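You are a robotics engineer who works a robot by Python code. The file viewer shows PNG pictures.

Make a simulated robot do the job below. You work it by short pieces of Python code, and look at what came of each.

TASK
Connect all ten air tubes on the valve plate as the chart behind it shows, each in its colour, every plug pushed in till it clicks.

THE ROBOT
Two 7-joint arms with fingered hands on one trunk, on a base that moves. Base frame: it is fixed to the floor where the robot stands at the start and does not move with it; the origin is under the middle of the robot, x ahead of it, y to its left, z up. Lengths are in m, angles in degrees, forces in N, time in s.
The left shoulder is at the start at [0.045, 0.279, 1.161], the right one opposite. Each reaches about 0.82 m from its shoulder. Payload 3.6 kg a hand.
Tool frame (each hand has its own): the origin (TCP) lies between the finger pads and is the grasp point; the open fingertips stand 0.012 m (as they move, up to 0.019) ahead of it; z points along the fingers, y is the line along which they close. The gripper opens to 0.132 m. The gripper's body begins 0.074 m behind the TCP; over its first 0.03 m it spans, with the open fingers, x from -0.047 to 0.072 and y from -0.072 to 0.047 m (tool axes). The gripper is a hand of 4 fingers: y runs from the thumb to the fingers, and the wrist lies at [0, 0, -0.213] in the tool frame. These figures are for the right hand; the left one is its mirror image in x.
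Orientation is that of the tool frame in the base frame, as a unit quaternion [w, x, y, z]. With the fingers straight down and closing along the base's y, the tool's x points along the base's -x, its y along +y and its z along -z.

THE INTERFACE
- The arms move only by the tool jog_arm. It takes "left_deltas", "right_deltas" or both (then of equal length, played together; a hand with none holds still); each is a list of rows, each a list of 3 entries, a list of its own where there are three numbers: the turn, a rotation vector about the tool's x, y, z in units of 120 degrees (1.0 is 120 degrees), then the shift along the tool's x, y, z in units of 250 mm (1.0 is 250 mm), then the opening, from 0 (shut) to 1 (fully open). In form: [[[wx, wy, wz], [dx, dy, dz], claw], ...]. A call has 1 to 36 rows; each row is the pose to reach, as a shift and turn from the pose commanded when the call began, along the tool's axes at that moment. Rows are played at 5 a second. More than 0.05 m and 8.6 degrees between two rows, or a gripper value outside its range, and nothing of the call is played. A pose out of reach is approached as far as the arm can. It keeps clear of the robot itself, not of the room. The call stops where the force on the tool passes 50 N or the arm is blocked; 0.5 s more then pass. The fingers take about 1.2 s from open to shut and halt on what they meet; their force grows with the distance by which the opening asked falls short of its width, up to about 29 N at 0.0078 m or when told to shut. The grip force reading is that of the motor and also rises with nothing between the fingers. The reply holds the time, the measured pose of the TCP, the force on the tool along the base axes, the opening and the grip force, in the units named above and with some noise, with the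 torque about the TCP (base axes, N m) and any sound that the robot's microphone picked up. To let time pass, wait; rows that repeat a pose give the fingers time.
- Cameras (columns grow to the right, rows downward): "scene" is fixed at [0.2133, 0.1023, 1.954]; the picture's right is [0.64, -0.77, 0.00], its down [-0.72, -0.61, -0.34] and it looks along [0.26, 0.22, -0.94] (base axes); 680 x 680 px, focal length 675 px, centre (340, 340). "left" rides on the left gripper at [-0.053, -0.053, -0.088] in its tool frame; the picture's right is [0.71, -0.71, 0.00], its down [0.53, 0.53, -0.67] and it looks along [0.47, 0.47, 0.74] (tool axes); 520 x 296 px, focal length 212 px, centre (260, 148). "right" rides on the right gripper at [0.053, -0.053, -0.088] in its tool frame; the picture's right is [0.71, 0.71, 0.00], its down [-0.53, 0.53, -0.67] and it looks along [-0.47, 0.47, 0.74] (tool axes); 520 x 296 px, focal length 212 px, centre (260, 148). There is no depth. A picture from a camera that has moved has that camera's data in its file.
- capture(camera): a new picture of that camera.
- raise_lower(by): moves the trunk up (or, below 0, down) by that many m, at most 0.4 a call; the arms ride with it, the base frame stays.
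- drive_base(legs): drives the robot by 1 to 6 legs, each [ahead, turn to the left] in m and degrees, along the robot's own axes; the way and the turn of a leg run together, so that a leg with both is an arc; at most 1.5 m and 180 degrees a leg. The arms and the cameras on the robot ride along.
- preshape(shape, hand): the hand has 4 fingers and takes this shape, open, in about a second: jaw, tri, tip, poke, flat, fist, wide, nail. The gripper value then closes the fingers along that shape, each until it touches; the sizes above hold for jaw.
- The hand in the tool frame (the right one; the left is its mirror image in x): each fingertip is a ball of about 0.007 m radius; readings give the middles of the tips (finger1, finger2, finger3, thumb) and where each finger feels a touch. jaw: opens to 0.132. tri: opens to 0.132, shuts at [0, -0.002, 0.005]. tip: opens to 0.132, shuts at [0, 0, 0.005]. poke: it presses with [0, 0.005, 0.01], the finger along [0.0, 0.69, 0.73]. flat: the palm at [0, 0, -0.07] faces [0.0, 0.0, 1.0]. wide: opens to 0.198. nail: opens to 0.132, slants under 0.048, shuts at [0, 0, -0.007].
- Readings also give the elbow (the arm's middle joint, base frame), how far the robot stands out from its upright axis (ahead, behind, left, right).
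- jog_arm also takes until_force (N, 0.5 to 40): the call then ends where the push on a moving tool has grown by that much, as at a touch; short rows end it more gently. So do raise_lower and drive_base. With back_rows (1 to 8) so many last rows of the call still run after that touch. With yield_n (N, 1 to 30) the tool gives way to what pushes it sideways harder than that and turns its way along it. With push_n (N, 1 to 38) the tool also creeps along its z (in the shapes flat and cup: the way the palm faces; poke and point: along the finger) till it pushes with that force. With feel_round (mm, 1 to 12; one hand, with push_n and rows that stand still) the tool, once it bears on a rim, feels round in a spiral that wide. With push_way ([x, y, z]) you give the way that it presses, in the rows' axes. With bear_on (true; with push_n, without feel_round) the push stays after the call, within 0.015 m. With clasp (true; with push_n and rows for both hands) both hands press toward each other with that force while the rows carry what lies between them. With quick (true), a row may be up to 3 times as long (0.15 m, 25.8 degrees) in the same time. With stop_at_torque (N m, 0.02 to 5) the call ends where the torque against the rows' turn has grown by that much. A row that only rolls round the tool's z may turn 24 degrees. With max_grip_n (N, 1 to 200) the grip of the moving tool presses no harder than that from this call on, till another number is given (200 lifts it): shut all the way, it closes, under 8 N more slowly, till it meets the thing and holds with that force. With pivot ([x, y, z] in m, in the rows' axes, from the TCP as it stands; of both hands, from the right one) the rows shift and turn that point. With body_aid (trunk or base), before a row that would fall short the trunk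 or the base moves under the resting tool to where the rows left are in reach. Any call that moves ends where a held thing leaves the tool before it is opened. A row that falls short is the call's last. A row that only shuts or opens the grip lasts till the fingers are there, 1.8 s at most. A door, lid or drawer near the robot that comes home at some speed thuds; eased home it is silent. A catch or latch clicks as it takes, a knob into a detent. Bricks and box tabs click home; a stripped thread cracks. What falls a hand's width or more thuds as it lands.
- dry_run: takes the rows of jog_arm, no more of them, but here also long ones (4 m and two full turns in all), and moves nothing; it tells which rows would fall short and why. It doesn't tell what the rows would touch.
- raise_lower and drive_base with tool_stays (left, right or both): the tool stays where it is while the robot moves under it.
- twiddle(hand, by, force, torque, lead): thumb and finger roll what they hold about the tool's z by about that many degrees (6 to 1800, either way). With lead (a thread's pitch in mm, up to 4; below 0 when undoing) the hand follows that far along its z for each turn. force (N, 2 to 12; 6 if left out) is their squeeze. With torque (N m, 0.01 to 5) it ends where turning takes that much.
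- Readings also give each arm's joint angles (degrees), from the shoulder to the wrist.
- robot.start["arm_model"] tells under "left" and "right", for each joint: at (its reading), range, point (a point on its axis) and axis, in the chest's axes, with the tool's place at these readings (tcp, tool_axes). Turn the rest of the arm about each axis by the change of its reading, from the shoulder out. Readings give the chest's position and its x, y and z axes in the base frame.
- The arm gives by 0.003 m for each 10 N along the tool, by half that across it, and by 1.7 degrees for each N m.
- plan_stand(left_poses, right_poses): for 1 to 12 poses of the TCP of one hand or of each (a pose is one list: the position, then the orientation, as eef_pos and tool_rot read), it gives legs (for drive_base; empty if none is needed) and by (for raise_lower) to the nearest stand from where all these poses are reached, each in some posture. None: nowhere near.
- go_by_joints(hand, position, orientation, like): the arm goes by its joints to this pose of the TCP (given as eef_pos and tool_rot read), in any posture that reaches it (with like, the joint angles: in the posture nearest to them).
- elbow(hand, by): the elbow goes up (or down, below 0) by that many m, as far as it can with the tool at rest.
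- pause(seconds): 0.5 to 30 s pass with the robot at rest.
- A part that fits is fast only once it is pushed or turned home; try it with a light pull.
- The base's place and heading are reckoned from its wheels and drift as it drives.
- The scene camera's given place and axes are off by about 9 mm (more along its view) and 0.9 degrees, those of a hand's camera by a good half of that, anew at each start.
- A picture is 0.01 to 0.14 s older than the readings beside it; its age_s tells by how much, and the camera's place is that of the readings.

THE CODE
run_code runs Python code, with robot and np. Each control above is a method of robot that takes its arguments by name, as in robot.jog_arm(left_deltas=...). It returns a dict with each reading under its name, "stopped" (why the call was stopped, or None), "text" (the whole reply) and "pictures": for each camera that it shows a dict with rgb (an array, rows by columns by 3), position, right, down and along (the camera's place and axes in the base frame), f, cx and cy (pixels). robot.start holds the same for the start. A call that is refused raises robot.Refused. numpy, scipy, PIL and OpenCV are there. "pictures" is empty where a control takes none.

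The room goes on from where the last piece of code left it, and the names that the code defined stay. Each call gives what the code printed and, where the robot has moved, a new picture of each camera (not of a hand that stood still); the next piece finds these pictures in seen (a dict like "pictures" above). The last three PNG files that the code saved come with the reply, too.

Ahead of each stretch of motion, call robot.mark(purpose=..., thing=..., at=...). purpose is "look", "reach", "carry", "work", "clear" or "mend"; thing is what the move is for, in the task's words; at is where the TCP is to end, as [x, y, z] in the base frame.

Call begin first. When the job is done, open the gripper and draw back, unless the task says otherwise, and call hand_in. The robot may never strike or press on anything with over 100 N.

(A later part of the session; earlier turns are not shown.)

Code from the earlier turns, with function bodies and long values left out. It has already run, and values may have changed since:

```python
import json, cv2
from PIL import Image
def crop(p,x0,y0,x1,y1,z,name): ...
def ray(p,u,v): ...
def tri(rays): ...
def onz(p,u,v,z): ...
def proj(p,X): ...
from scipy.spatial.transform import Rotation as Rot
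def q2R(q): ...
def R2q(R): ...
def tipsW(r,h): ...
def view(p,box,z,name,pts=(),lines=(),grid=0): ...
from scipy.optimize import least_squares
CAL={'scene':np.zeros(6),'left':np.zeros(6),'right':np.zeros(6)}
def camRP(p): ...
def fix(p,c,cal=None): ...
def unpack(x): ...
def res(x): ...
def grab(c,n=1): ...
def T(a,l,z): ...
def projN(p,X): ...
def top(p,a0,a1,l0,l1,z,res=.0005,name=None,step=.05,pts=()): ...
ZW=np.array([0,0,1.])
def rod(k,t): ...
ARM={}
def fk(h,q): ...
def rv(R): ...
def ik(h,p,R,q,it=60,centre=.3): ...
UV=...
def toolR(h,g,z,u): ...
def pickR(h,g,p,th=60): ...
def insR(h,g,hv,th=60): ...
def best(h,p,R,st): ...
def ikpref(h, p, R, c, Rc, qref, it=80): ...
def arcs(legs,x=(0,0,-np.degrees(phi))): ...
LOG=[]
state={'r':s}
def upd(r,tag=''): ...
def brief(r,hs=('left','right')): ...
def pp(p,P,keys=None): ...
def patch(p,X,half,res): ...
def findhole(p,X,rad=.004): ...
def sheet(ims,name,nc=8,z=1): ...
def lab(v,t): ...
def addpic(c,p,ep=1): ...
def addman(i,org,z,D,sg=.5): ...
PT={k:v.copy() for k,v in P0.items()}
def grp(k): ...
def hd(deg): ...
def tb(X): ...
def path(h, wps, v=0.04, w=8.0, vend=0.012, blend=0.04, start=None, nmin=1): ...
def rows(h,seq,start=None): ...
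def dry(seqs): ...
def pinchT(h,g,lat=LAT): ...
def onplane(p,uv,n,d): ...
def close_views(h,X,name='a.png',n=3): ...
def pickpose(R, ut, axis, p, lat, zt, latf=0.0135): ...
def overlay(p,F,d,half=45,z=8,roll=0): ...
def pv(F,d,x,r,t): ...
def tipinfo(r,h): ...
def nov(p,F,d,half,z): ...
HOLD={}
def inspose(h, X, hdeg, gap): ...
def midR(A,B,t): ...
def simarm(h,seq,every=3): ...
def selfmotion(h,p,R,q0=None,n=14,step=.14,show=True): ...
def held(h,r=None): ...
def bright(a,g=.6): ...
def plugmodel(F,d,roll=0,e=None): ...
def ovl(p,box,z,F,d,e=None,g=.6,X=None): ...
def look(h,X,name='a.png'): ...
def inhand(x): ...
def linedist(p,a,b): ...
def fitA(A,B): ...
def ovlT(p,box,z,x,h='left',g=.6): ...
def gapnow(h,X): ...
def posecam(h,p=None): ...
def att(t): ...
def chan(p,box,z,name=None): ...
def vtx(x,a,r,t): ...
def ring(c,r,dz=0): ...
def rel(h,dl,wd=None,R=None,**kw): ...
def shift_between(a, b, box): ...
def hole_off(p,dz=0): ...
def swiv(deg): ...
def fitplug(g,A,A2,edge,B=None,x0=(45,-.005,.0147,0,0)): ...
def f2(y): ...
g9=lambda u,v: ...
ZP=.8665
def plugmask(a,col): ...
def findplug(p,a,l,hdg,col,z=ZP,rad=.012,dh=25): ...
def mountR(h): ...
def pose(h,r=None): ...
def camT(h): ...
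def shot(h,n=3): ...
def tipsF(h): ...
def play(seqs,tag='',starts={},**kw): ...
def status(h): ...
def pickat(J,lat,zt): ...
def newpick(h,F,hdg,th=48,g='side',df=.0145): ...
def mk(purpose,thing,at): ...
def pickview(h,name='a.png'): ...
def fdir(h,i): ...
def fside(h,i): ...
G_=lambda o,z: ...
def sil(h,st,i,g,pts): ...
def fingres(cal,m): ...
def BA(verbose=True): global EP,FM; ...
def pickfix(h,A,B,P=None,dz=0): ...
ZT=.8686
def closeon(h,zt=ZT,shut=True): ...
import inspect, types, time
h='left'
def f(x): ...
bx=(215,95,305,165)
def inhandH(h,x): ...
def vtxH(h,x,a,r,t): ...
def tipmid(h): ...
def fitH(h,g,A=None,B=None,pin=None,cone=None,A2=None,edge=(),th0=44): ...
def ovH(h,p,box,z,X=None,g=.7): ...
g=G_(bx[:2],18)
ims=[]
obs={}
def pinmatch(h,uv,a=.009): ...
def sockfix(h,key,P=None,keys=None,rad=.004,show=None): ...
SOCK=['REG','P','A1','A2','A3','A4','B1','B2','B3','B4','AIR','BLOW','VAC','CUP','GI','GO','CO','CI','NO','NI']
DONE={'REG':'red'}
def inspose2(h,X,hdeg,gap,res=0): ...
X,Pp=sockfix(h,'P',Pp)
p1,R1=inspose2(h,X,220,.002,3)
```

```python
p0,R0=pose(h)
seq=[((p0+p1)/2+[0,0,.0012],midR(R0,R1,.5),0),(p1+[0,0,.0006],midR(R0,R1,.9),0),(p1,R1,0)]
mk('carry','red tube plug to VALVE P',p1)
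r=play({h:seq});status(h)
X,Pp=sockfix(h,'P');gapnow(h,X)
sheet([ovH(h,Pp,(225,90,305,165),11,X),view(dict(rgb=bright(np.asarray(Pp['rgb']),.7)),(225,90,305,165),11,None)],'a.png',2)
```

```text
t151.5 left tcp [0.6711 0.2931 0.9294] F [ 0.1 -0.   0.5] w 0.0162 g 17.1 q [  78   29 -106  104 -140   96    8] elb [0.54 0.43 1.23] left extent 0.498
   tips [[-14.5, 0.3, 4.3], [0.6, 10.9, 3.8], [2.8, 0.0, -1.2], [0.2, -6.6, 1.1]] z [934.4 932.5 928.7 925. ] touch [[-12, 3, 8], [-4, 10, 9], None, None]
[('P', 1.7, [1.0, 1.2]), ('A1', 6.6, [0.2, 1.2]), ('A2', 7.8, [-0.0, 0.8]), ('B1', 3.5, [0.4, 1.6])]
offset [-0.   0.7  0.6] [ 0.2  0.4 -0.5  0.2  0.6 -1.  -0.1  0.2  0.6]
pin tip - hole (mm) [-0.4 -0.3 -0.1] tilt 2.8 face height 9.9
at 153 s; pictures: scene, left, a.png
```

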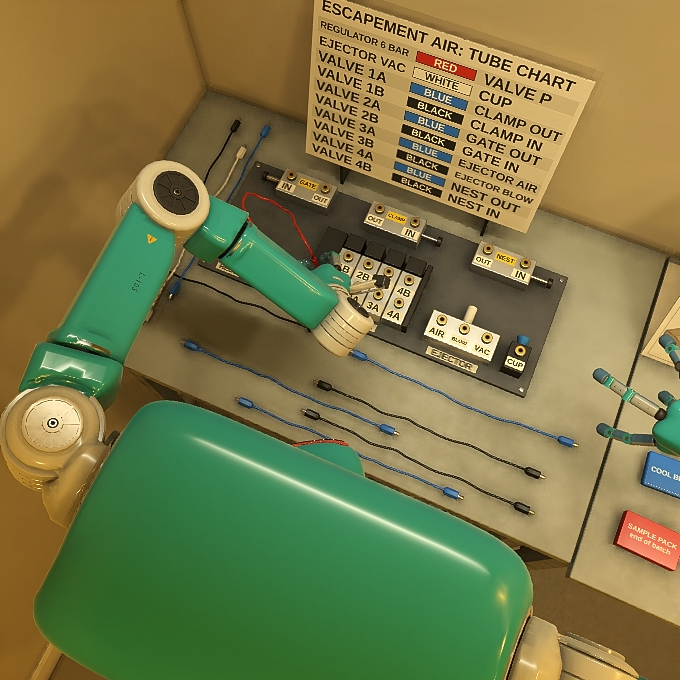

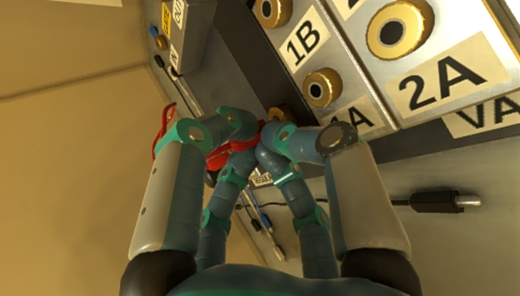

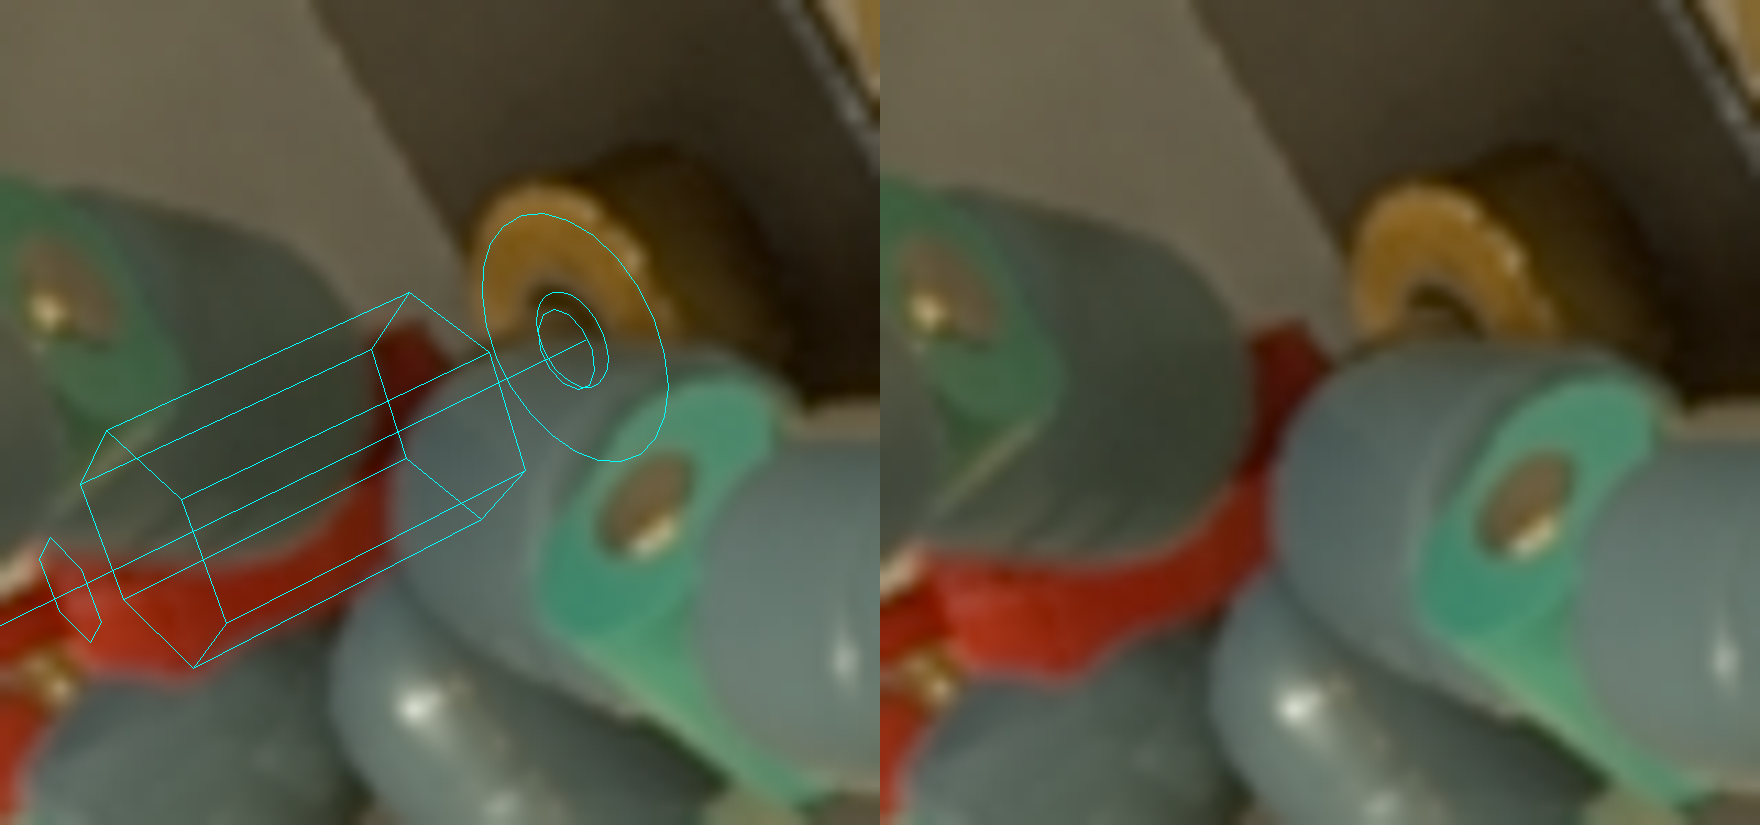

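```python
p0,R0=pose(h);mk('work','red tube plug into VALVE P',p0-[0,0,.0105])
r=rel(h,[(0,.3,-2),(0,.4,-4),(0,.4,-6),(0,.4,-8),(0,.4,-10),(0,.4,-12)],until_force=4);status(h)
X,Pp=sockfix(h,'P');gapnow(h,X)
sheet([ovH(h,Pp,(225,90,305,165),11,X),view(dict(rgb=bright(np.asarray(Pp['rgb']),.7)),(225,90,305,165),11,None)],'a.png',2)
```

```text
>> stopped in row 5 (left hand): the force on the tool changed by as much as was asked; the commanded pose now lies on the row's line, as far along as the tool got
t154.4 left tcp [0.6712 0.295  0.9263] F [0.4 0.1 0.1] w 0.0162 g 17.2 q [  78   29 -106  103 -140   96    8] elb [0.54 0.43 1.23] left extent 0.498
   tips [[-14.5, 0.3, 4.3], [-0.3, 11.6, 4.0], [2.8, 0.0, -1.2], [0.2, -6.6, 1.1]] z [931.2 930.1 925.6 921.9] touch [[-13, 3, 8], [-4, 10, 9], None, None]
[('P', 1.0, [0.8, 3.6]), ('A1', 6.6, [-0.4, 2.6]), ('A2', 7.9, [-0.6, 1.6]), ('B1', 3.5, [0.2, 2.8])]
offset [-0.8  1.2  1.4] [ 0.6  0.2 -0.7  0.4  0.4 -1.1 -0.3  0.2  1.4]
pin tip - hole (mm) [ 0.3  1.1 -4. ] tilt 2.8 face height 6.0
at 156 s; pictures: scene, left, a.png
```

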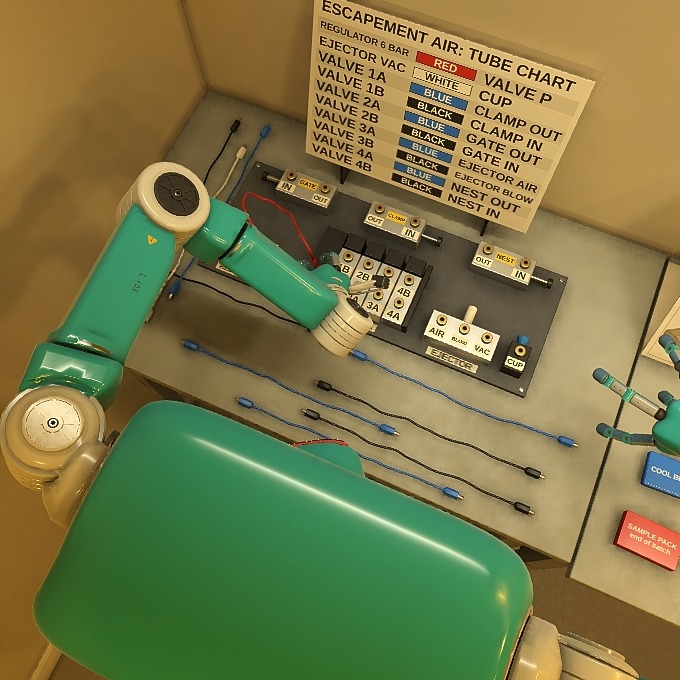

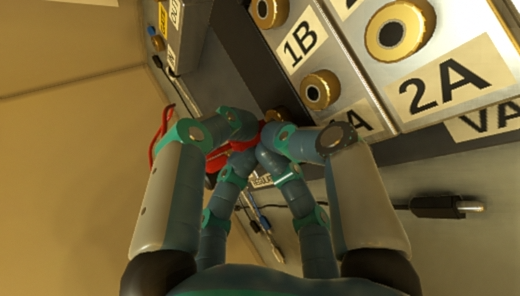

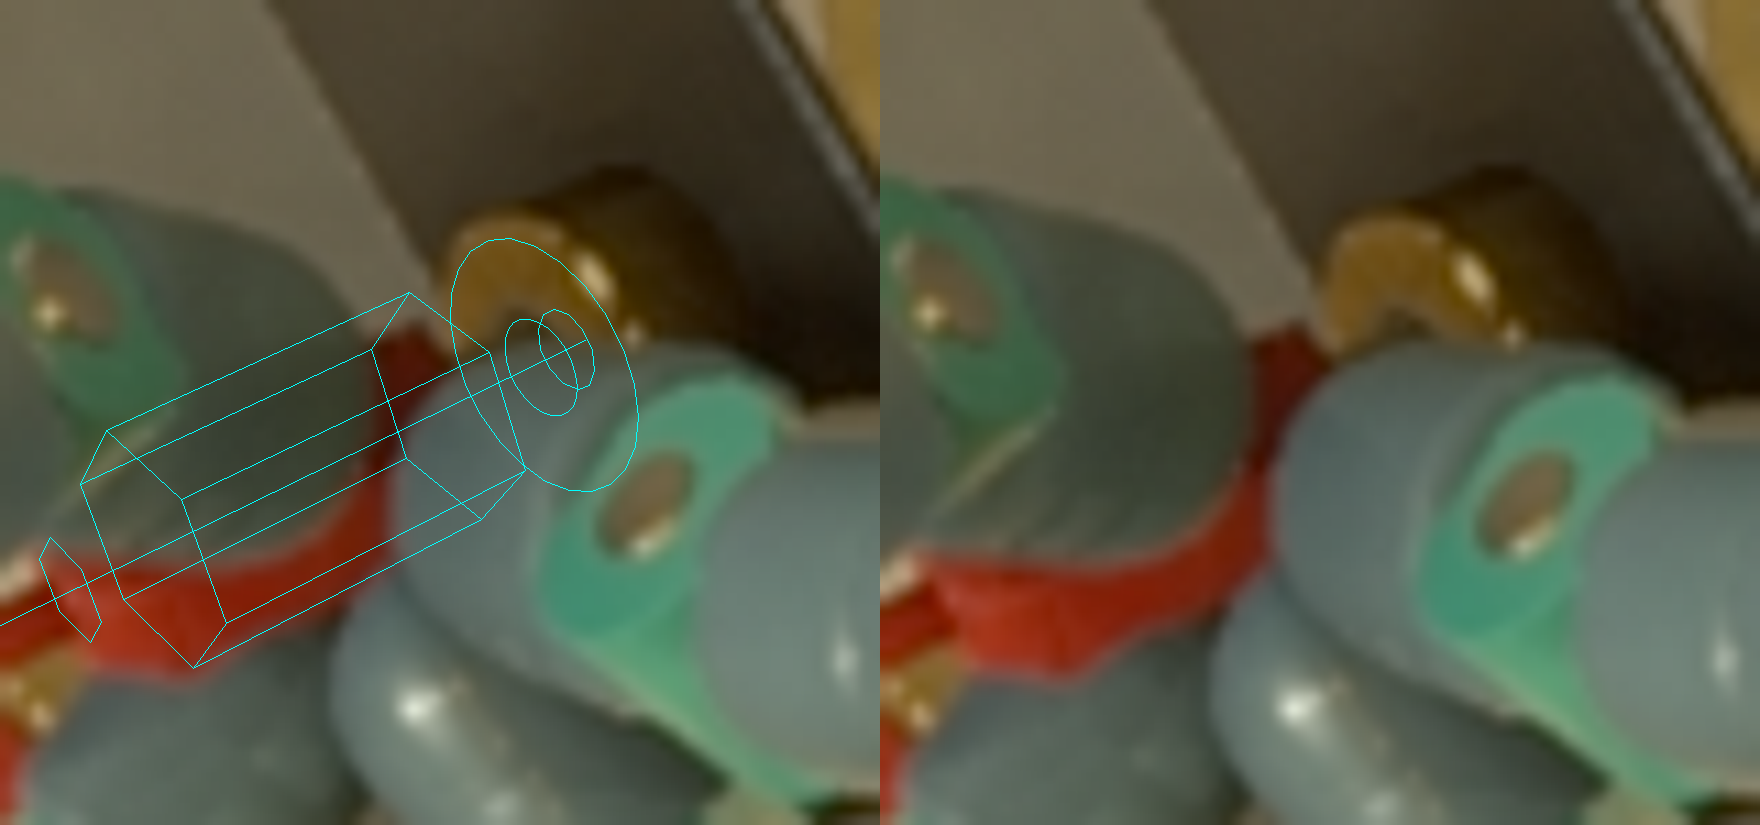

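```python
r=rel(h,[(0,0,-d_) for d_ in(2.5,5,7,9,11,13,15)],until_force=14);status(h)
X,Pp=sockfix(h,'P');gapnow(h,X)
sheet([ovH(h,Pp,(225,90,305,165),11,X),view(dict(rgb=bright(np.asarray(Pp['rgb']),.7)),(225,90,305,165),11,None)],'a.png',2)
```

```text
>> stopped in row 5 (left hand): the force on the tool changed by as much as was asked; the commanded pose now lies on the row's line, as far along as the tool got
t159.2 left tcp [0.6708 0.2931 0.9238] F [-0.5 -0.8  3.4] w 0.0162 g 16.9 q [  78   29 -107  103 -141   96    8] elb [0.54 0.43 1.23] left extent 0.496
   tips [[-14.5, 0.3, 4.3], [0.4, 11.3, 4.0], [1.8, -0.3, -1.8], [0.2, -6.6, 1.1]] z [928.9 927.2 923.9 919.4] touch [[-13, 3, 7], [-4, 10, 9], None, None]
[('P', 0.7, [0.6, 1.8]), ('A1', 6.6, [-0.8, 1.2]), ('A2', 7.8, [-1.0, 0.4]), ('B1', 4.3, [-0.2, 1.4])]
offset [-1.1  0.   1.1] [ 0.4  0.2 -0.6  0.2  0.5 -0.6 -0.3 -0.1  1.1]
pin tip - hole (mm) [ 0.4  0.4 -6.1] tilt 2.5 face height 3.9
at 160 s; pictures: scene, a.png
```

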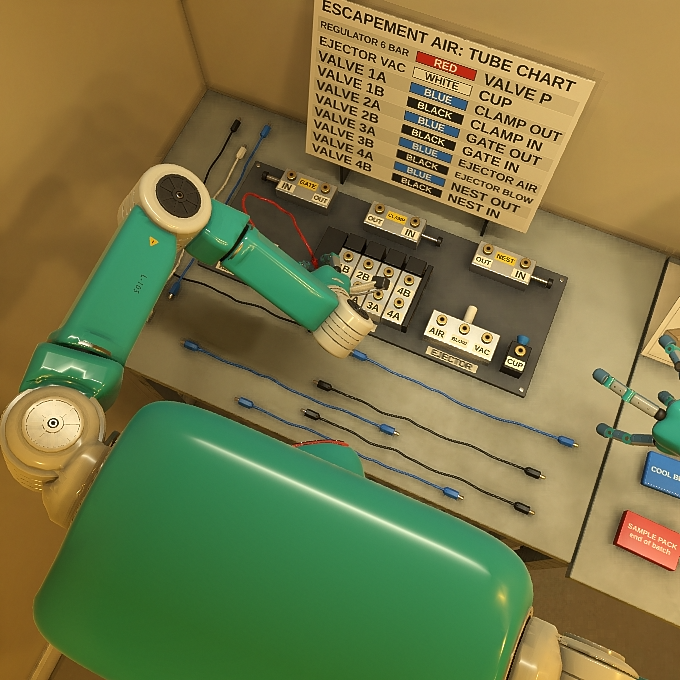

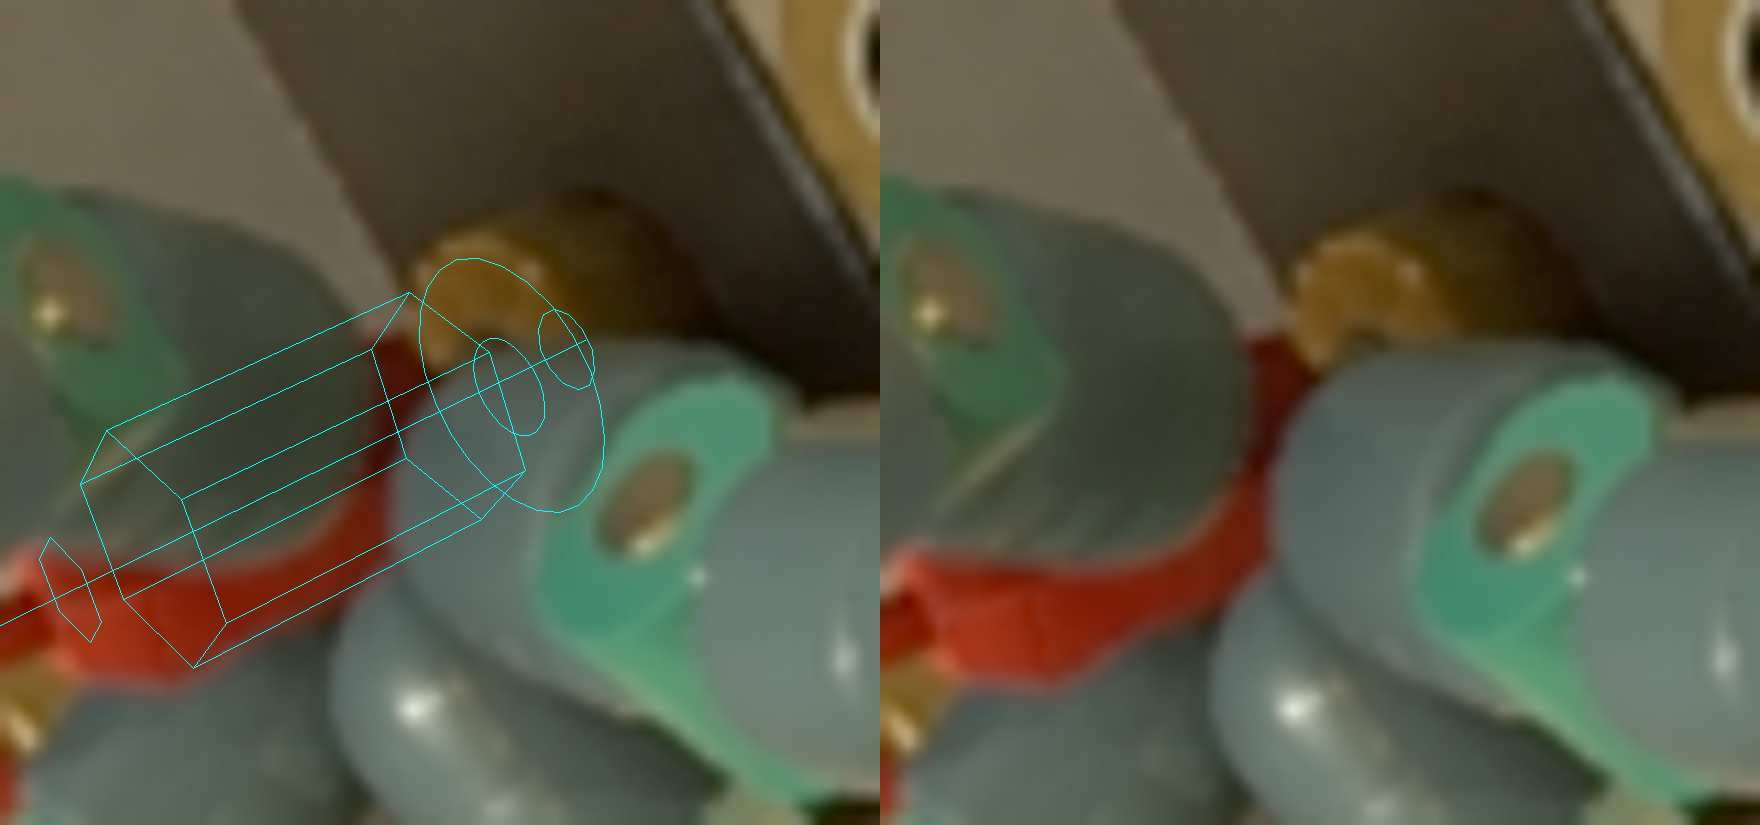

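```python
for e in LOG:
    r_=e[1]
    if 94<r_['time_s']<116 or r_['time_s']>154:print(r_['time_s'],tb(np.array(r_['left_eef_pos'])).round(4),tb(np.array(r_['left_wrist_force'])).round(1),r_.get('left_mean force'),[ (k,r_[k]) for k in r_ if 'torque' in k and 'left' in k],r_.get('heard'),(r_['stopped'] or '')[:150])
print(state['r']['text'])
```

```text
94.1 [0.6705 0.4    0.9245] [ 0.2  0.4 -0.8] [0.12, -0.2, 0.04] [('left_torque', [0.0, 0.01, 0.03])] None 
100.5 [0.671  0.3979 0.9154] [-2.  -0.3  2.7] [-0.66, -0.2, 6.54] [('left_torque', [-0.06, 0.09, -0.03])] None stopped in row 4 (left hand): it sank and bears again, or is held from two sides; the commanded pose is now the measured one
101.6 [0.6719 0.3985 0.9153] [ 0.6 -0.5  1.9] None [('left_torque', [0.05, -0.04, -0.01])] None stopped in row 3 (left hand): the held thing left the tool; the commanded pose is now the measured one
105.9 [0.6718 0.3983 0.918 ] [0.2 1.5 5.2] None [('left_torque', [0.15, -0.08, 0.03])] None 
107.9 [0.6701 0.3971 0.914 ] [-0.9  3.2 15.3] None [('left_torque', [0.16, -0.13, 0.05])] snap 
111.5 [0.6699 0.3972 0.9143] [-0.6  3.1  4.5] [-0.35, 2.07, 5.26] [('left_torque', [0.08, -0.05, 0.03])] None 
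114.9 [0.67   0.3991 0.9159] [-1.1 -2.1 -9.4] [0.54, -2.43, -8.22] [('left_torque', [-0.11, 0.08, 0.0])] None 
154.4 [0.6701 0.2956 0.9259] [0.4 0.1 0.1] None [('left_torque', [0.01, 0.02, 0.01])] None stopped in row 5 (left hand): the force on the tool changed by as much as was asked; the commanded pose now lies on the row's line, as far along as th
159.2 [0.6702 0.2937 0.9242] [-0.5 -0.8  3.4] None [('left_torque', [0.04, -0.04, -0.02])] None stopped in row 5 (left hand): the force on the tool changed by as much as was asked; the commanded pose now lies on the row's line, as far along as th
time_s: 159.2
left_eef_pos: [0.5539, 0.4781, 0.9242]
left_tool_rot: [0.262, -0.088, 0.904, 0.326]
left_wrist_force: [-0.2, -0.9, 3.4]
left_torque: [0.04, -0.04, -0.02]
left_width: 0.0162
left_gripper_force: 16.9
left_shape: jaw
left_fingertips: [[-0.0145, 0.0003, 0.0043], [0.0004, 0.0113, 0.004], [0.0018, -0.0003, -0.0018], [0.0002, -0.0066, 0.0011]]
left_touch: [[-0.0127, 0.0028, 0.0074], [-0.004, 0.0104, 0.0087], -, -]
left_joint angles: [77.9, 28.8, -106.7, 102.7, -140.7, 96.1, 8.0]
left_elbow: [0.3901, 0.5714, 1.2271]
right_eef_pos: [0.6584, -0.0199, 1.0653]
right_tool_rot: [-0.454, 0.736, -0.495, -0.089]
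right_wrist_force: [0.5, 0.8, 1.0]
right_torque: [-0.01, 0.02, 0.01]
right_width: 0.1318
right_gripper_force: 0.2
right_shape: jaw
right_fingertips: [[0.0721, -0.0001, 0.0048], [-0.0001, 0.0724, 0.0046], [-0.0722, -0.0001, 0.0041], [-0.0002, -0.0734, 0.0047]]
right_joint angles: [0.1, 58.7, 2.5, 122.6, -94.4, 57.1, 19.6]
right_elbow: [0.375, -0.3605, 1.1107]
left joints allow a turn about the tool's z of: [200.0, -180.0]
trunk travel left (down, up): [-0.549, 0.127]
robot x, y, heading: [0.1653, 0.1512, 17.2]
stands out: [0.499, 0.25, 0.399, 0.628]
chest position: [0.1643, 0.1524, 1.272]
chest axes: [[0.9551, 0.2962, -0.0044], [-0.2962, 0.9551, 0.0001], [0.0043, 0.0012, 1.0]]
stopped in row 5 (left hand): the force on the tool changed by as much as was asked; the commanded pose now lies on the row's line, as far along as the tool got
at 160 s; pictures: none, as the robot has not moved
```

```python
p0,R0=pose(h)
r=play({h:[(p0,R0,0)]*6},push_n=18,push_way=[float(v) for v in R0.T@-ZW],max_grip_n=22);status(h);print(r['text'].split('\n')[-1])
X,Pp=sockfix(h,'P');gapnow(h,X)
sheet([ovH(h,Pp,(225,90,305,165),11,X),view(dict(rgb=bright(np.asarray(Pp['rgb']),.7)),(225,90,305,165),11,None)],'a.png',2)
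```

```text
t163.8 left tcp [0.672  0.2951 0.9226] F [-2.1  1.1 14.6] w 0.0165 g 22.2 q [  78   28 -107  102 -141   96    8] elb [0.54 0.43 1.22] left extent 0.495
   tips [[-14.5, 0.3, 4.3], [0.4, 11.3, 4.0], [2.1, -0.2, -2.4], [0.2, -6.6, 1.1]] z [927.7 926.  922.9 918.1] touch [[-14, 3, 8], [-4, 11, 8], None, None]
chest axes: [[0.9551, 0.2962, -0.0033], [-0.2962, 0.9551, 0.0004], [0.0033, 0.0006, 1.0]]
[('P', 0.8, [2.4, 2.2]), ('A1', 6.4, [0.2, 2.6]), ('A2', 7.6, [0.0, 1.8]), ('B1', 4.0, [0.8, 3.0])]
offset [-0.1  1.4  1.1] [ 0.3  0.3 -0.6  0.3  0.6 -1.1 -0.1  0.3  1.1]
pin tip - hole (mm) [ 0.8  1.2 -7.3] tilt 2.0 face height 2.7
at 165 s; pictures: scene, a.png
```

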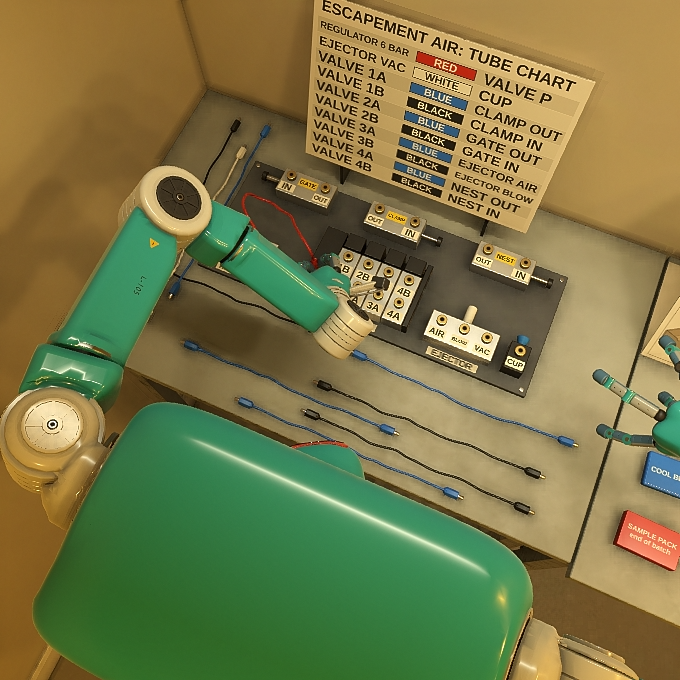

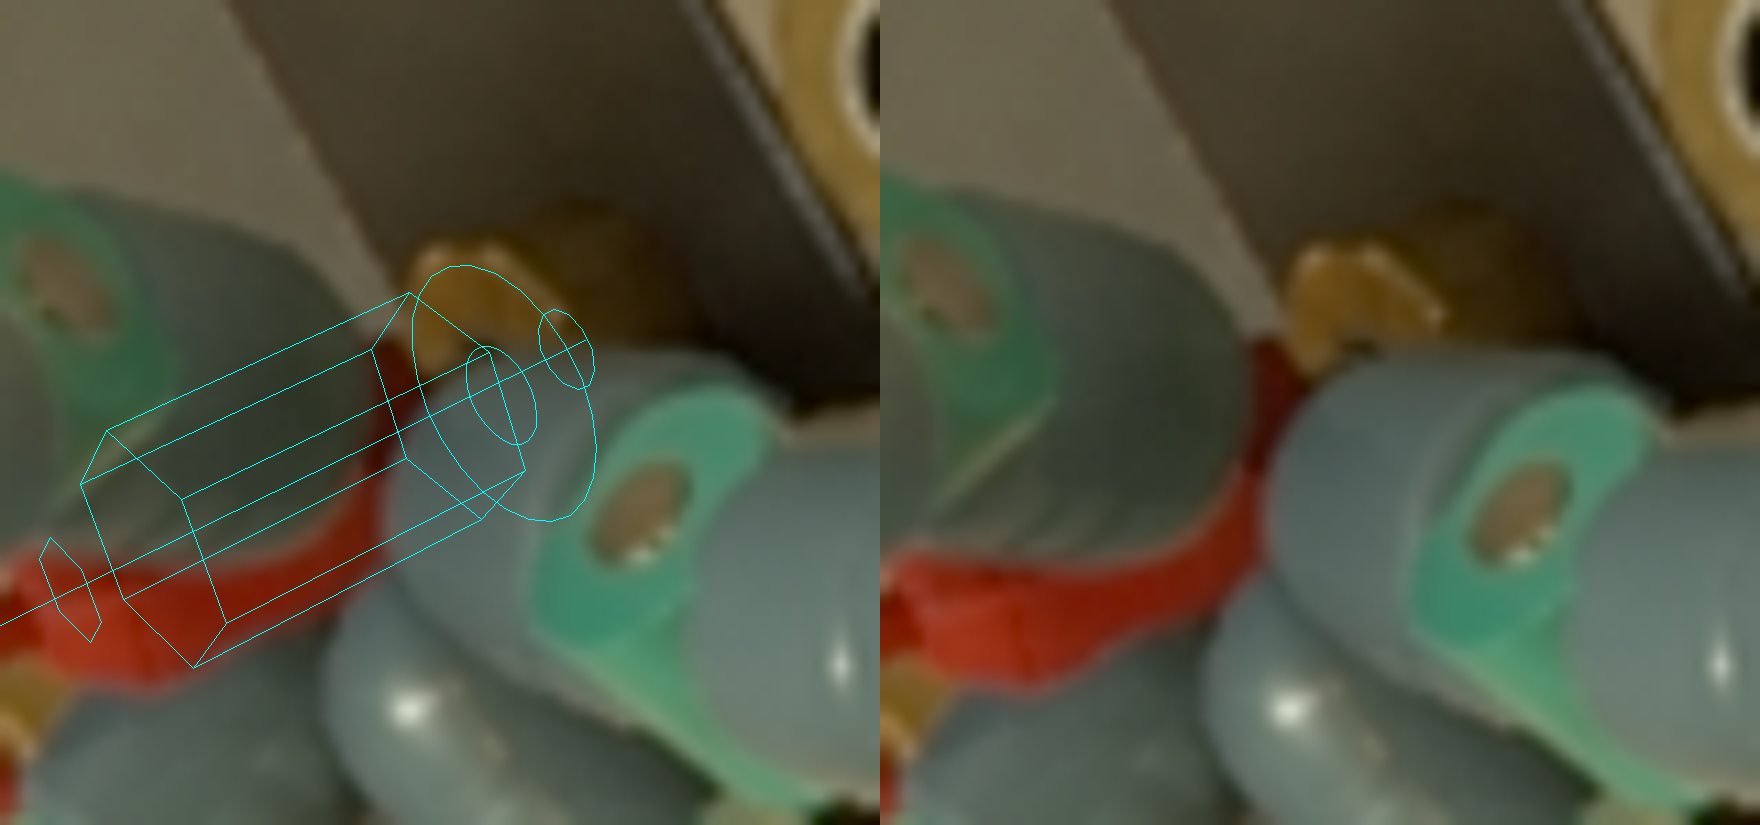

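```python
p0,R0=pose(h)
def tiltabout(p,R,X,hdeg,ang):
    Q=Rot.from_rotvec(np.radians(ang)*np.cross(ZW,hd(hdeg))).as_matrix();return X+Q@(p-X),Q@R
seq=[]
for d_,an in[(4,.7),(8,1.5),(11,2.2),(14,3),(16,3),(17,3)]:
    p,R=tiltabout(p0,R0,X,270,an);seq.append((p-[0,0,d_/1000],R,0))
r=play({h:seq},until_force=23,max_grip_n=26);status(h)
X,Pp=sockfix(h,'P');gapnow(h,X)
sheet([ovH(h,Pp,(225,90,305,165),11,X),view(dict(rgb=bright(np.asarray(Pp['rgb']),.7)),(225,90,305,165),11,None)],'a.png',2)
```

```text
>> heard snap
t168.3 left tcp [0.6706 0.2918 0.9116] F [-4.8 -0.1 32.2] w 0.0174 g 26.1 q [  77   25 -108   98 -142   98    7] elb [0.54 0.42 1.21] left extent 0.48
   tips [[-14.5, 0.3, 4.3], [1.7, 11.8, 3.8], [1.2, -0.2, -2.8], [0.2, -6.6, 1.1]] z [916.8 915.3 912.5 906.9] touch [[-13, 2, 7], [-4, 10, 9], None, [4, -45, -28]]
[('P', 1.3, [-0.2, -1.0]), ('A1', 5.3, [-0.6, 3.2]), ('A2', 6.7, [-0.8, 2.0]), ('B1', 4.8, [1.0, 3.0])]
offset [-1.   0.7  1.8] [ 0.1 -0.  -0.1 -0.8  0.2  0.8 -0.3  0.1  1.8]
pin tip - hole (mm) [  0.5  -0.2 -18.4] tilt 1.6 face height -8.4
at 169 s; pictures: scene, left, a.png
```

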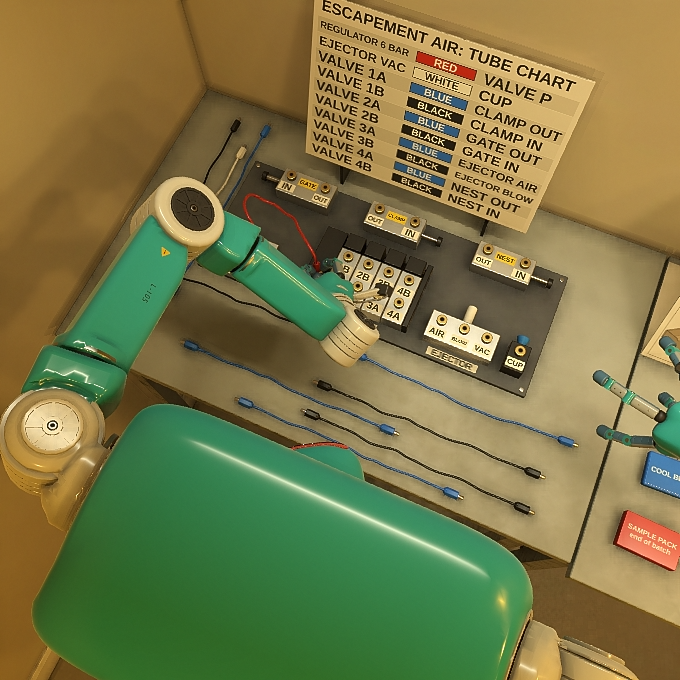

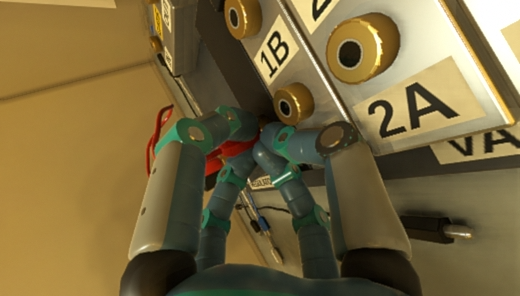

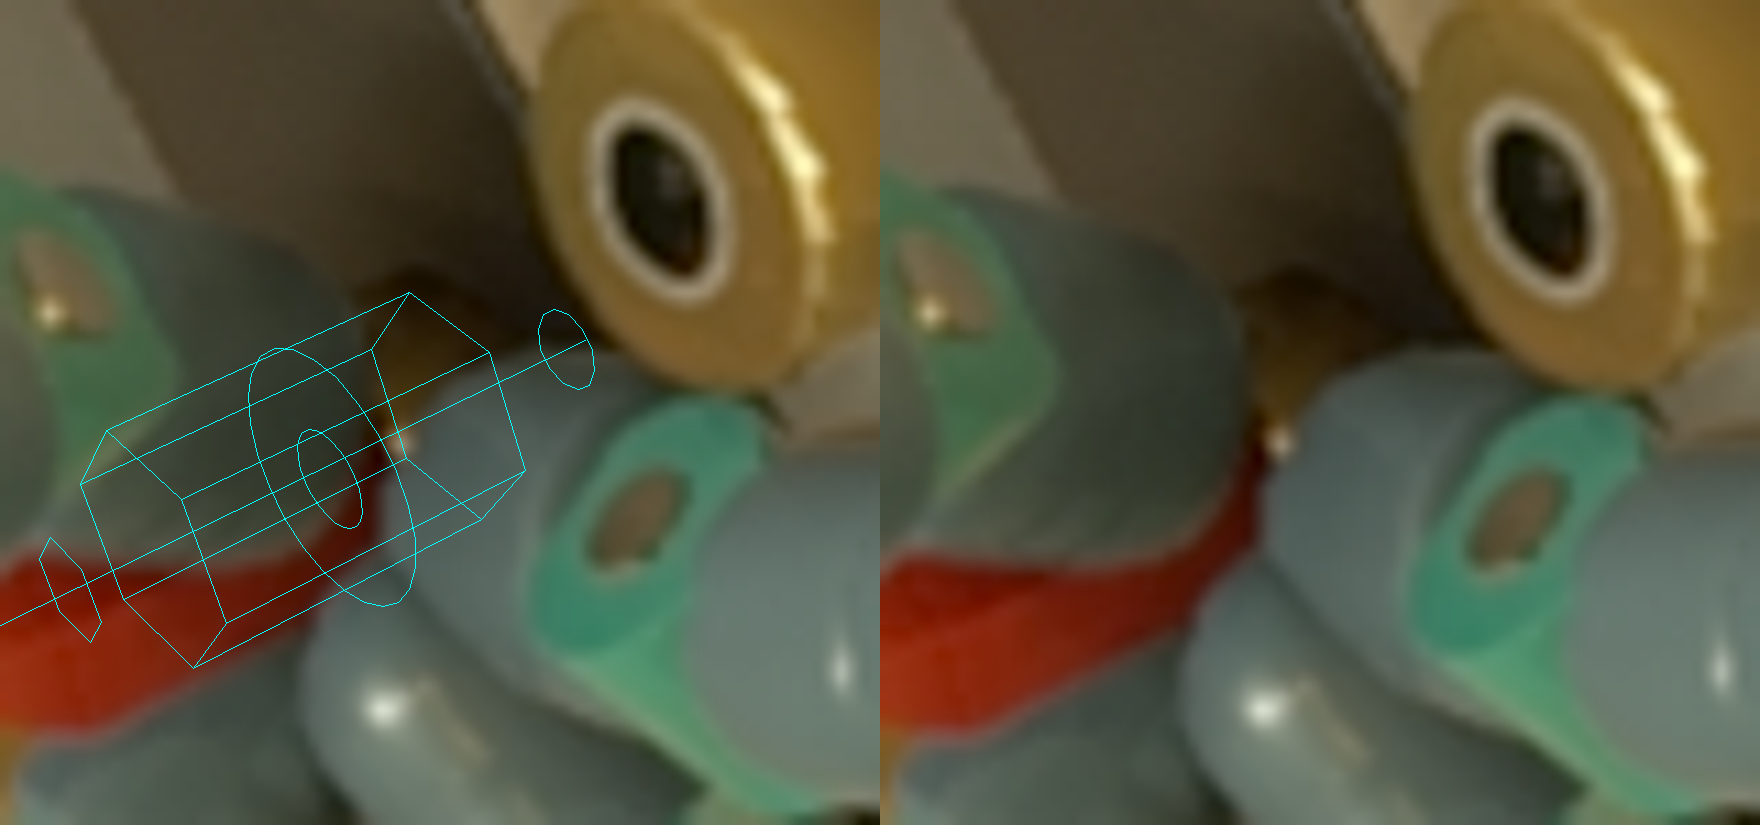

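```python
DONE['P']='red'
r=rel(h,[(0,0,5),(0,0,10),(0,0,14),(0,0,16)]);status(h)
```

```text
t172.5 left tcp [0.6697 0.2917 0.9122] F [ 0.4 -3.  -2.4] w 0.0174 g 25.3 q [  77   26 -108  100 -140   97    7] elb [0.54 0.42 1.22] left extent 0.484
   tips [[-14.5, 0.3, 4.3], [1.7, 11.8, 3.8], [1.2, -0.2, -2.8], [0.2, -6.6, 1.1]] z [917.  915.8 913.2 907.5] touch [[-14, 3, 8], [-3, 10, 10], None, None]
at 173 s; pictures: scene
```

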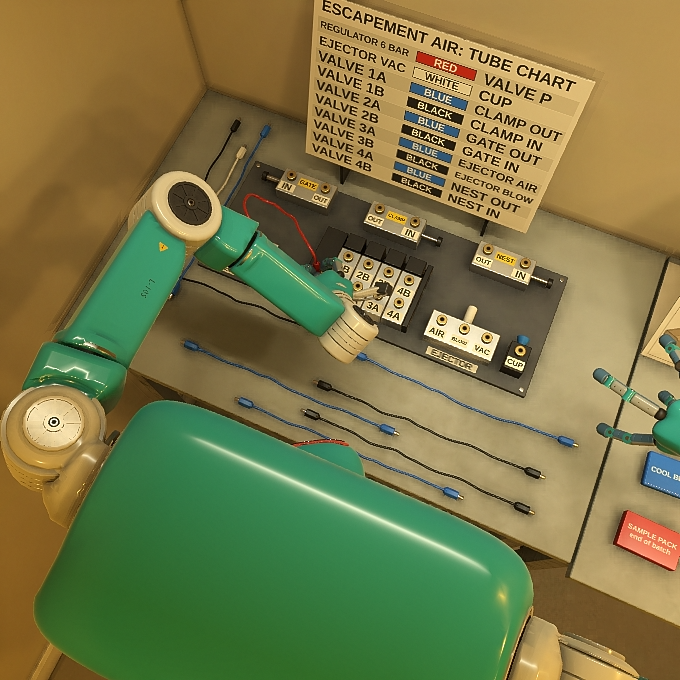

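```python
def nomhold(h,th=40,g='side',df=.016):
    u=UV[h,g];t=np.radians(th);d=np.cos(t)*u+np.sin(t)*ZW;n=np.sin(t)*u-np.cos(t)*ZW;m=-.0092*u+.0042*ZW;F=m+d*df-n*.0042
    return dict(F=F,d=d,ut=u,g=g,x=np.array([th,F@u,F[2],0,-25,0]))
def insN(h,X,hdeg,gap,th=44,g='side'):
    old=HOLD.get(h);HOLD[h]=nomhold(h,th,g);o=inspose(h,X,hdeg,gap)
    if old is not None:HOLD[h]=old
    return o
def pickN(h,a,l,hdg,th=48,g='side'):
    R=pickR(h,g,hd(hdg),th);return pickpose(R,UV[h,g],T(a,l,ZP),hd(hdg),.0155,ZT,.0103),R
def track(h,seq,q,dz=0):
    r=state['r'];c=np.array(r['chest position'])+[0,0,dz];Rc=np.array(r['chest axes']).T;lo,hi=np.degrees(ARM[h]['rng'].T);Q=[];E=[];EL=[]
    for p,R,w in seq:
        m=np.minimum(q-lo,hi-q);qr=q+np.where(m<25,np.sign((lo+hi)/2-q)*(25-m)*.8,0)
        q,e,P=ikpref(h,p,R,c,Rc,qr,25);Q.append(q);E.append(e);EL.append(tb(P[3]))
    Q=np.array(Q);M=np.minimum(Q-lo,hi-Q);return Q,np.array(E),np.array(EL),M
def hop(h,A,B,z=1.0,**k):
    return path(h,[(A[0]+[0,0,.03],A[1],0),((A[0]+B[0])/2*[1,1,0]+[0,0,z],midR(A[1],B[1],.5),0),(B[0]+[0,0,.03],B[1],0),(B[0],B[1],0)],start=A,**k)
def chain(h,poses,q=None,names=None):
    q=np.array(state['r'][h+'_joint angles']) if q is None else np.array(q);A=pose(h) if len(poses[0])==2 and q is not None and names is None else None
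    A=poses[0]
    for i,B in enumerate(poses[1:]):
        sq=hop(h,A,B);Q,E,EL,M=track(h,sq,q);q=Q[-1];A=B
        print('  ',names[i] if names else i,'n',len(sq),'err %.3f/%.3f'%(E.max(),E[-1]),'margin %d(j%d) end %d'%(M.min(),M.min(0).argmin()+1,M[-1].min()),q.round().astype(int),'elb',EL[-1].round(2),'elb l',EL[:,1].min().round(2),EL[:,1].max().round(2))
    return q
t0=time.time()
print('right: L pick, B1, R pick, CI')
for g2 in('side','side2'):
  for hd2 in(250,270):
    chain('right',[pose('right'),pickN('right',.505,.21,90),insN('right',PT['B1'],220,0),pickN('right',.55,.0,hd2,g=g2),insN('right',PT['CI'],225,0,g=g2)],names=['pick','B1','pick2','CI'])
print(time.time()-t0)
```

```text
right: L pick, B1, R pick, CI
   pick n 16 err 0.000/0.000 margin 13(j4) end 30 [  24    9  -55   97 -133   59   15] elb [ 0.37 -0.2   0.99] elb l -0.46 -0.2
   B1 n 22 err 0.000/0.000 margin 8(j5) end 8 [  61    1  -71   66 -156   49  -87] elb [ 0.5  -0.11  1.12] elb l -0.2 -0.11
   pick2 n 16 err 0.001/0.000 margin 0(j6) end 3 [  71    0  -95   58  -97  112 -129] elb [ 0.51 -0.1   1.16] elb l -0.14 -0.1
   CI n 16 err 0.000/0.000 margin 3(j6) end 31 [  76    8  -93   45 -104   21 -116] elb [ 0.54 -0.13  1.19] elb l -0.16 -0.1
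   pick n 16 err 0.000/0.000 margin 13(j4) end 30 [  24    9  -55   97 -133   59   15] elb [ 0.37 -0.2   0.99] elb l -0.46 -0.2
   B1 n 22 err 0.000/0.000 margin 8(j5) end 8 [  61    1  -71   66 -156   49  -87] elb [ 0.5  -0.11  1.12] elb l -0.2 -0.11
   pick2 n 17 err 0.000/0.000 margin 0(j6) end 4 [  73    1 -100   70 -105  111 -136] elb [ 0.52 -0.1   1.16] elb l -0.14 -0.1
   CI n 17 err 0.000/0.000 margin 4(j6) end 31 [  77    8  -95   45 -102   20 -115] elb [ 0.54 -0.13  1.2 ] elb l -0.16 -0.1
   pick n 16 err 0.000/0.000 margin 13(j4) end 30 [  24    9  -55   97 -133   59   15] elb [ 0.37 -0.2   0.99] elb l -0.46 -0.2
   B1 n 22 err 0.000/0.000 margin 8(j5) end 8 [  61    1  -71   66 -156   49  -87] elb [ 0.5  -0.11  1.12] elb l -0.2 -0.11
   pick2 n 23 err 0.000/0.000 margin 0(j6) end 9 [  77   -1 -104   58  -86  106   51] elb [ 0.52 -0.09  1.18] elb l -0.12 -0.05
   CI n 16 err 0.000/0.000 margin 9(j6) end 30 [  79    8 -101   45  -98   17   66] elb [ 0.54 -0.12  1.21] elb l -0.15 -0.09
   pick n 16 err 0.000/0.000 margin 13(j4) end 30 [  24    9  -55   97 -133   59   15] elb [ 0.37 -0.2   0.99] elb l -0.46 -0.2
   B1 n 22 err 0.000/0.000 margin 8(j5) end 8 [  61    1  -71   66 -156   49  -87] elb [ 0.5  -0.11  1.12] elb l -0.2 -0.11
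   pick2 n 20 err 0.000/0.000 margin 0(j6) end 9 [  77    0 -106   70  -98  106   45] elb [ 0.52 -0.09  1.18] elb l -0.13 -0.08
   CI n 17 err 0.000/0.000 margin 10(j6) end 30 [  79    8 -100   45  -98   17   66] elb [ 0.54 -0.12  1.2 ] elb l -0.15 -0.09
8.183125972747803
at 175 s; pictures: none, as the robot has not moved
```

```python
h='left';A0=pose(h);A0=(A0[0]+hd(220)*.04+[0,0,.05],A0[1])
for tgt,hs in[('CI',(120,140,220,240)),('CO',(120,140,220,240))]:
    q=chain(h,[A0,pickN(h,.56,.0,260)],names=['pick2'])
    for hh in hs:chain(h,[pickN(h,.56,.0,260),insN(h,PT[tgt],hh,0)],q,names=[tgt+' %d'%hh])
for tgt,hs in[('GI',(140,160,180,220)),('GO',(140,160,180,220)),('BLOW',(120,140,220)),('NO',(120,140))]:
    for hh in hs:chain(h,[pickN(h,.56,.0,260),insN(h,PT[tgt],hh,0)],q,names=[tgt+' %d'%hh])
```

```text
pick2 n 17 err 0.000/0.000 margin 12(j6) end 43 [ 64  20 -91  83 -79  25   0] elb [0.52 0.41 1.15] elb l 0.39 0.42
   CI 120 n 23 err 0.020/0.020 margin 0(j7) end 0 [  59   30  -64   56  -81   37 -172] elb [0.51 0.46 1.15] elb l 0.41 0.48
   CI 140 n 21 err 0.000/0.000 margin 42(j5) end 42 [  72   35  -95   71 -121   18  -99] elb [0.53 0.47 1.21] elb l 0.41 0.47
   CI 220 n 16 err 0.000/0.000 margin 16(j2) end 16 [  80   -6 -101   27 -126   71  -28] elb [0.51 0.25 1.19] elb l 0.25 0.41
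   CI 240 n 16 err 0.049/0.049 margin 3(j4) end 3 [  80  -17 -103    6 -118   80  -26] elb [0.48 0.2  1.18] elb l 0.2 0.41
   pick2 n 17 err 0.000/0.000 margin 12(j6) end 43 [ 64  20 -91  83 -79  25   0] elb [0.52 0.41 1.15] elb l 0.39 0.42
   CO 120 n 23 err 0.047/0.047 margin 0(j7) end 0 [  51   33  -48   56  -87   47 -172] elb [0.49 0.49 1.13] elb l 0.41 0.52
   CO 140 n 21 err 0.000/0.000 margin 45(j2) end 52 [  70   43  -94   74 -107   15 -116] elb [0.51 0.51 1.22] elb l 0.41 0.52
   CO 220 n 16 err 0.000/0.000 margin 33(j2) end 33 [  80   11 -102   51 -129   73  -20] elb [0.54 0.33 1.21] elb l 0.33 0.41
   CO 240 n 16 err 0.016/0.016 margin 3(j4) end 3 [  77  -11 -100    6 -121   76  -29] elb [0.49 0.23 1.18] elb l 0.23 0.41
   GI 140 n 21 err 0.016/0.016 margin 0(j7) end 0 [  46   53  -54   64  -78   35 -172] elb [0.44 0.58 1.16] elb l 0.41 0.6
   GI 160 n 20 err 0.000/0.000 margin 32(j5) end 32 [  66   59  -95   79 -132   14  -84] elb [0.47 0.59 1.24] elb l 0.41 0.59
   GI 180 n 19 err 0.000/0.000 margin 10(j5) end 10 [  69   55  -98   85 -154   35  -45] elb [0.48 0.57 1.24] elb l 0.41 0.57
   GI 220 n 17 err 0.000/0.000 margin 26(j5) end 26 [  76   38 -102   72 -138   67  -20] elb [0.53 0.48 1.23] elb l 0.41 0.49
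   GO 140 n 21 err 0.000/0.000 margin 7(j7) end 7 [  63   53  -87   71  -68   17 -164] elb [0.48 0.57 1.21] elb l 0.41 0.57
   GO 160 n 20 err 0.000/0.000 margin 18(j5) end 18 [  68   53  -95   82 -145   22  -68] elb [0.49 0.56 1.23] elb l 0.41 0.56
   GO 180 n 19 err 0.000/0.000 margin 10(j5) end 10 [  72   48  -99   86 -154   43  -40] elb [0.51 0.53 1.24] elb l 0.41 0.54
   GO 220 n 16 err 0.000/0.000 margin 29(j5) end 29 [  78   29 -102   68 -135   71  -18] elb [0.54 0.43 1.23] elb l 0.41 0.44
   BLOW 120 n 23 err 0.000/0.000 margin 19(j5) end 19 [  74   27  -96   92 -144   27  -82] elb [0.54 0.43 1.21] elb l 0.4 0.43
   BLOW 140 n 21 err 0.000/0.000 margin 4(j5) end 4 [  77   21 -100   96 -159   47  -48] elb [0.54 0.39 1.21] elb l 0.38 0.41
   BLOW 220 n 16 err 0.002/0.002 margin 0(j2) end 0 [  83  -23  -99   36 -126   90  -11] elb [0.46 0.17 1.19] elb l 0.17 0.41
   NO 120 n 23 err 0.004/0.004 margin 0(j7) end 0 [  71   11  -81   39  -69   29 -172] elb [0.53 0.35 1.18] elb l 0.35 0.41
   NO 140 n 21 err 0.000/0.000 margin 36(j2) end 36 [  77   13  -95   54 -121   22  -93] elb [0.54 0.35 1.2 ] elb l 0.35 0.41
at 175 s; pictures: none, as the robot has not moved
```

```python
sc=fix(grab('scene',8),'scene')
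top(sc,.38,.66,-.25,.66,.8635,.0005,'a.png')
top(fix(shot('right',6),'right'),.38,.9,-.25,.5,.8635,.0006,'b.png')
```

```text
at 181 s; pictures: a.png, b.png
```

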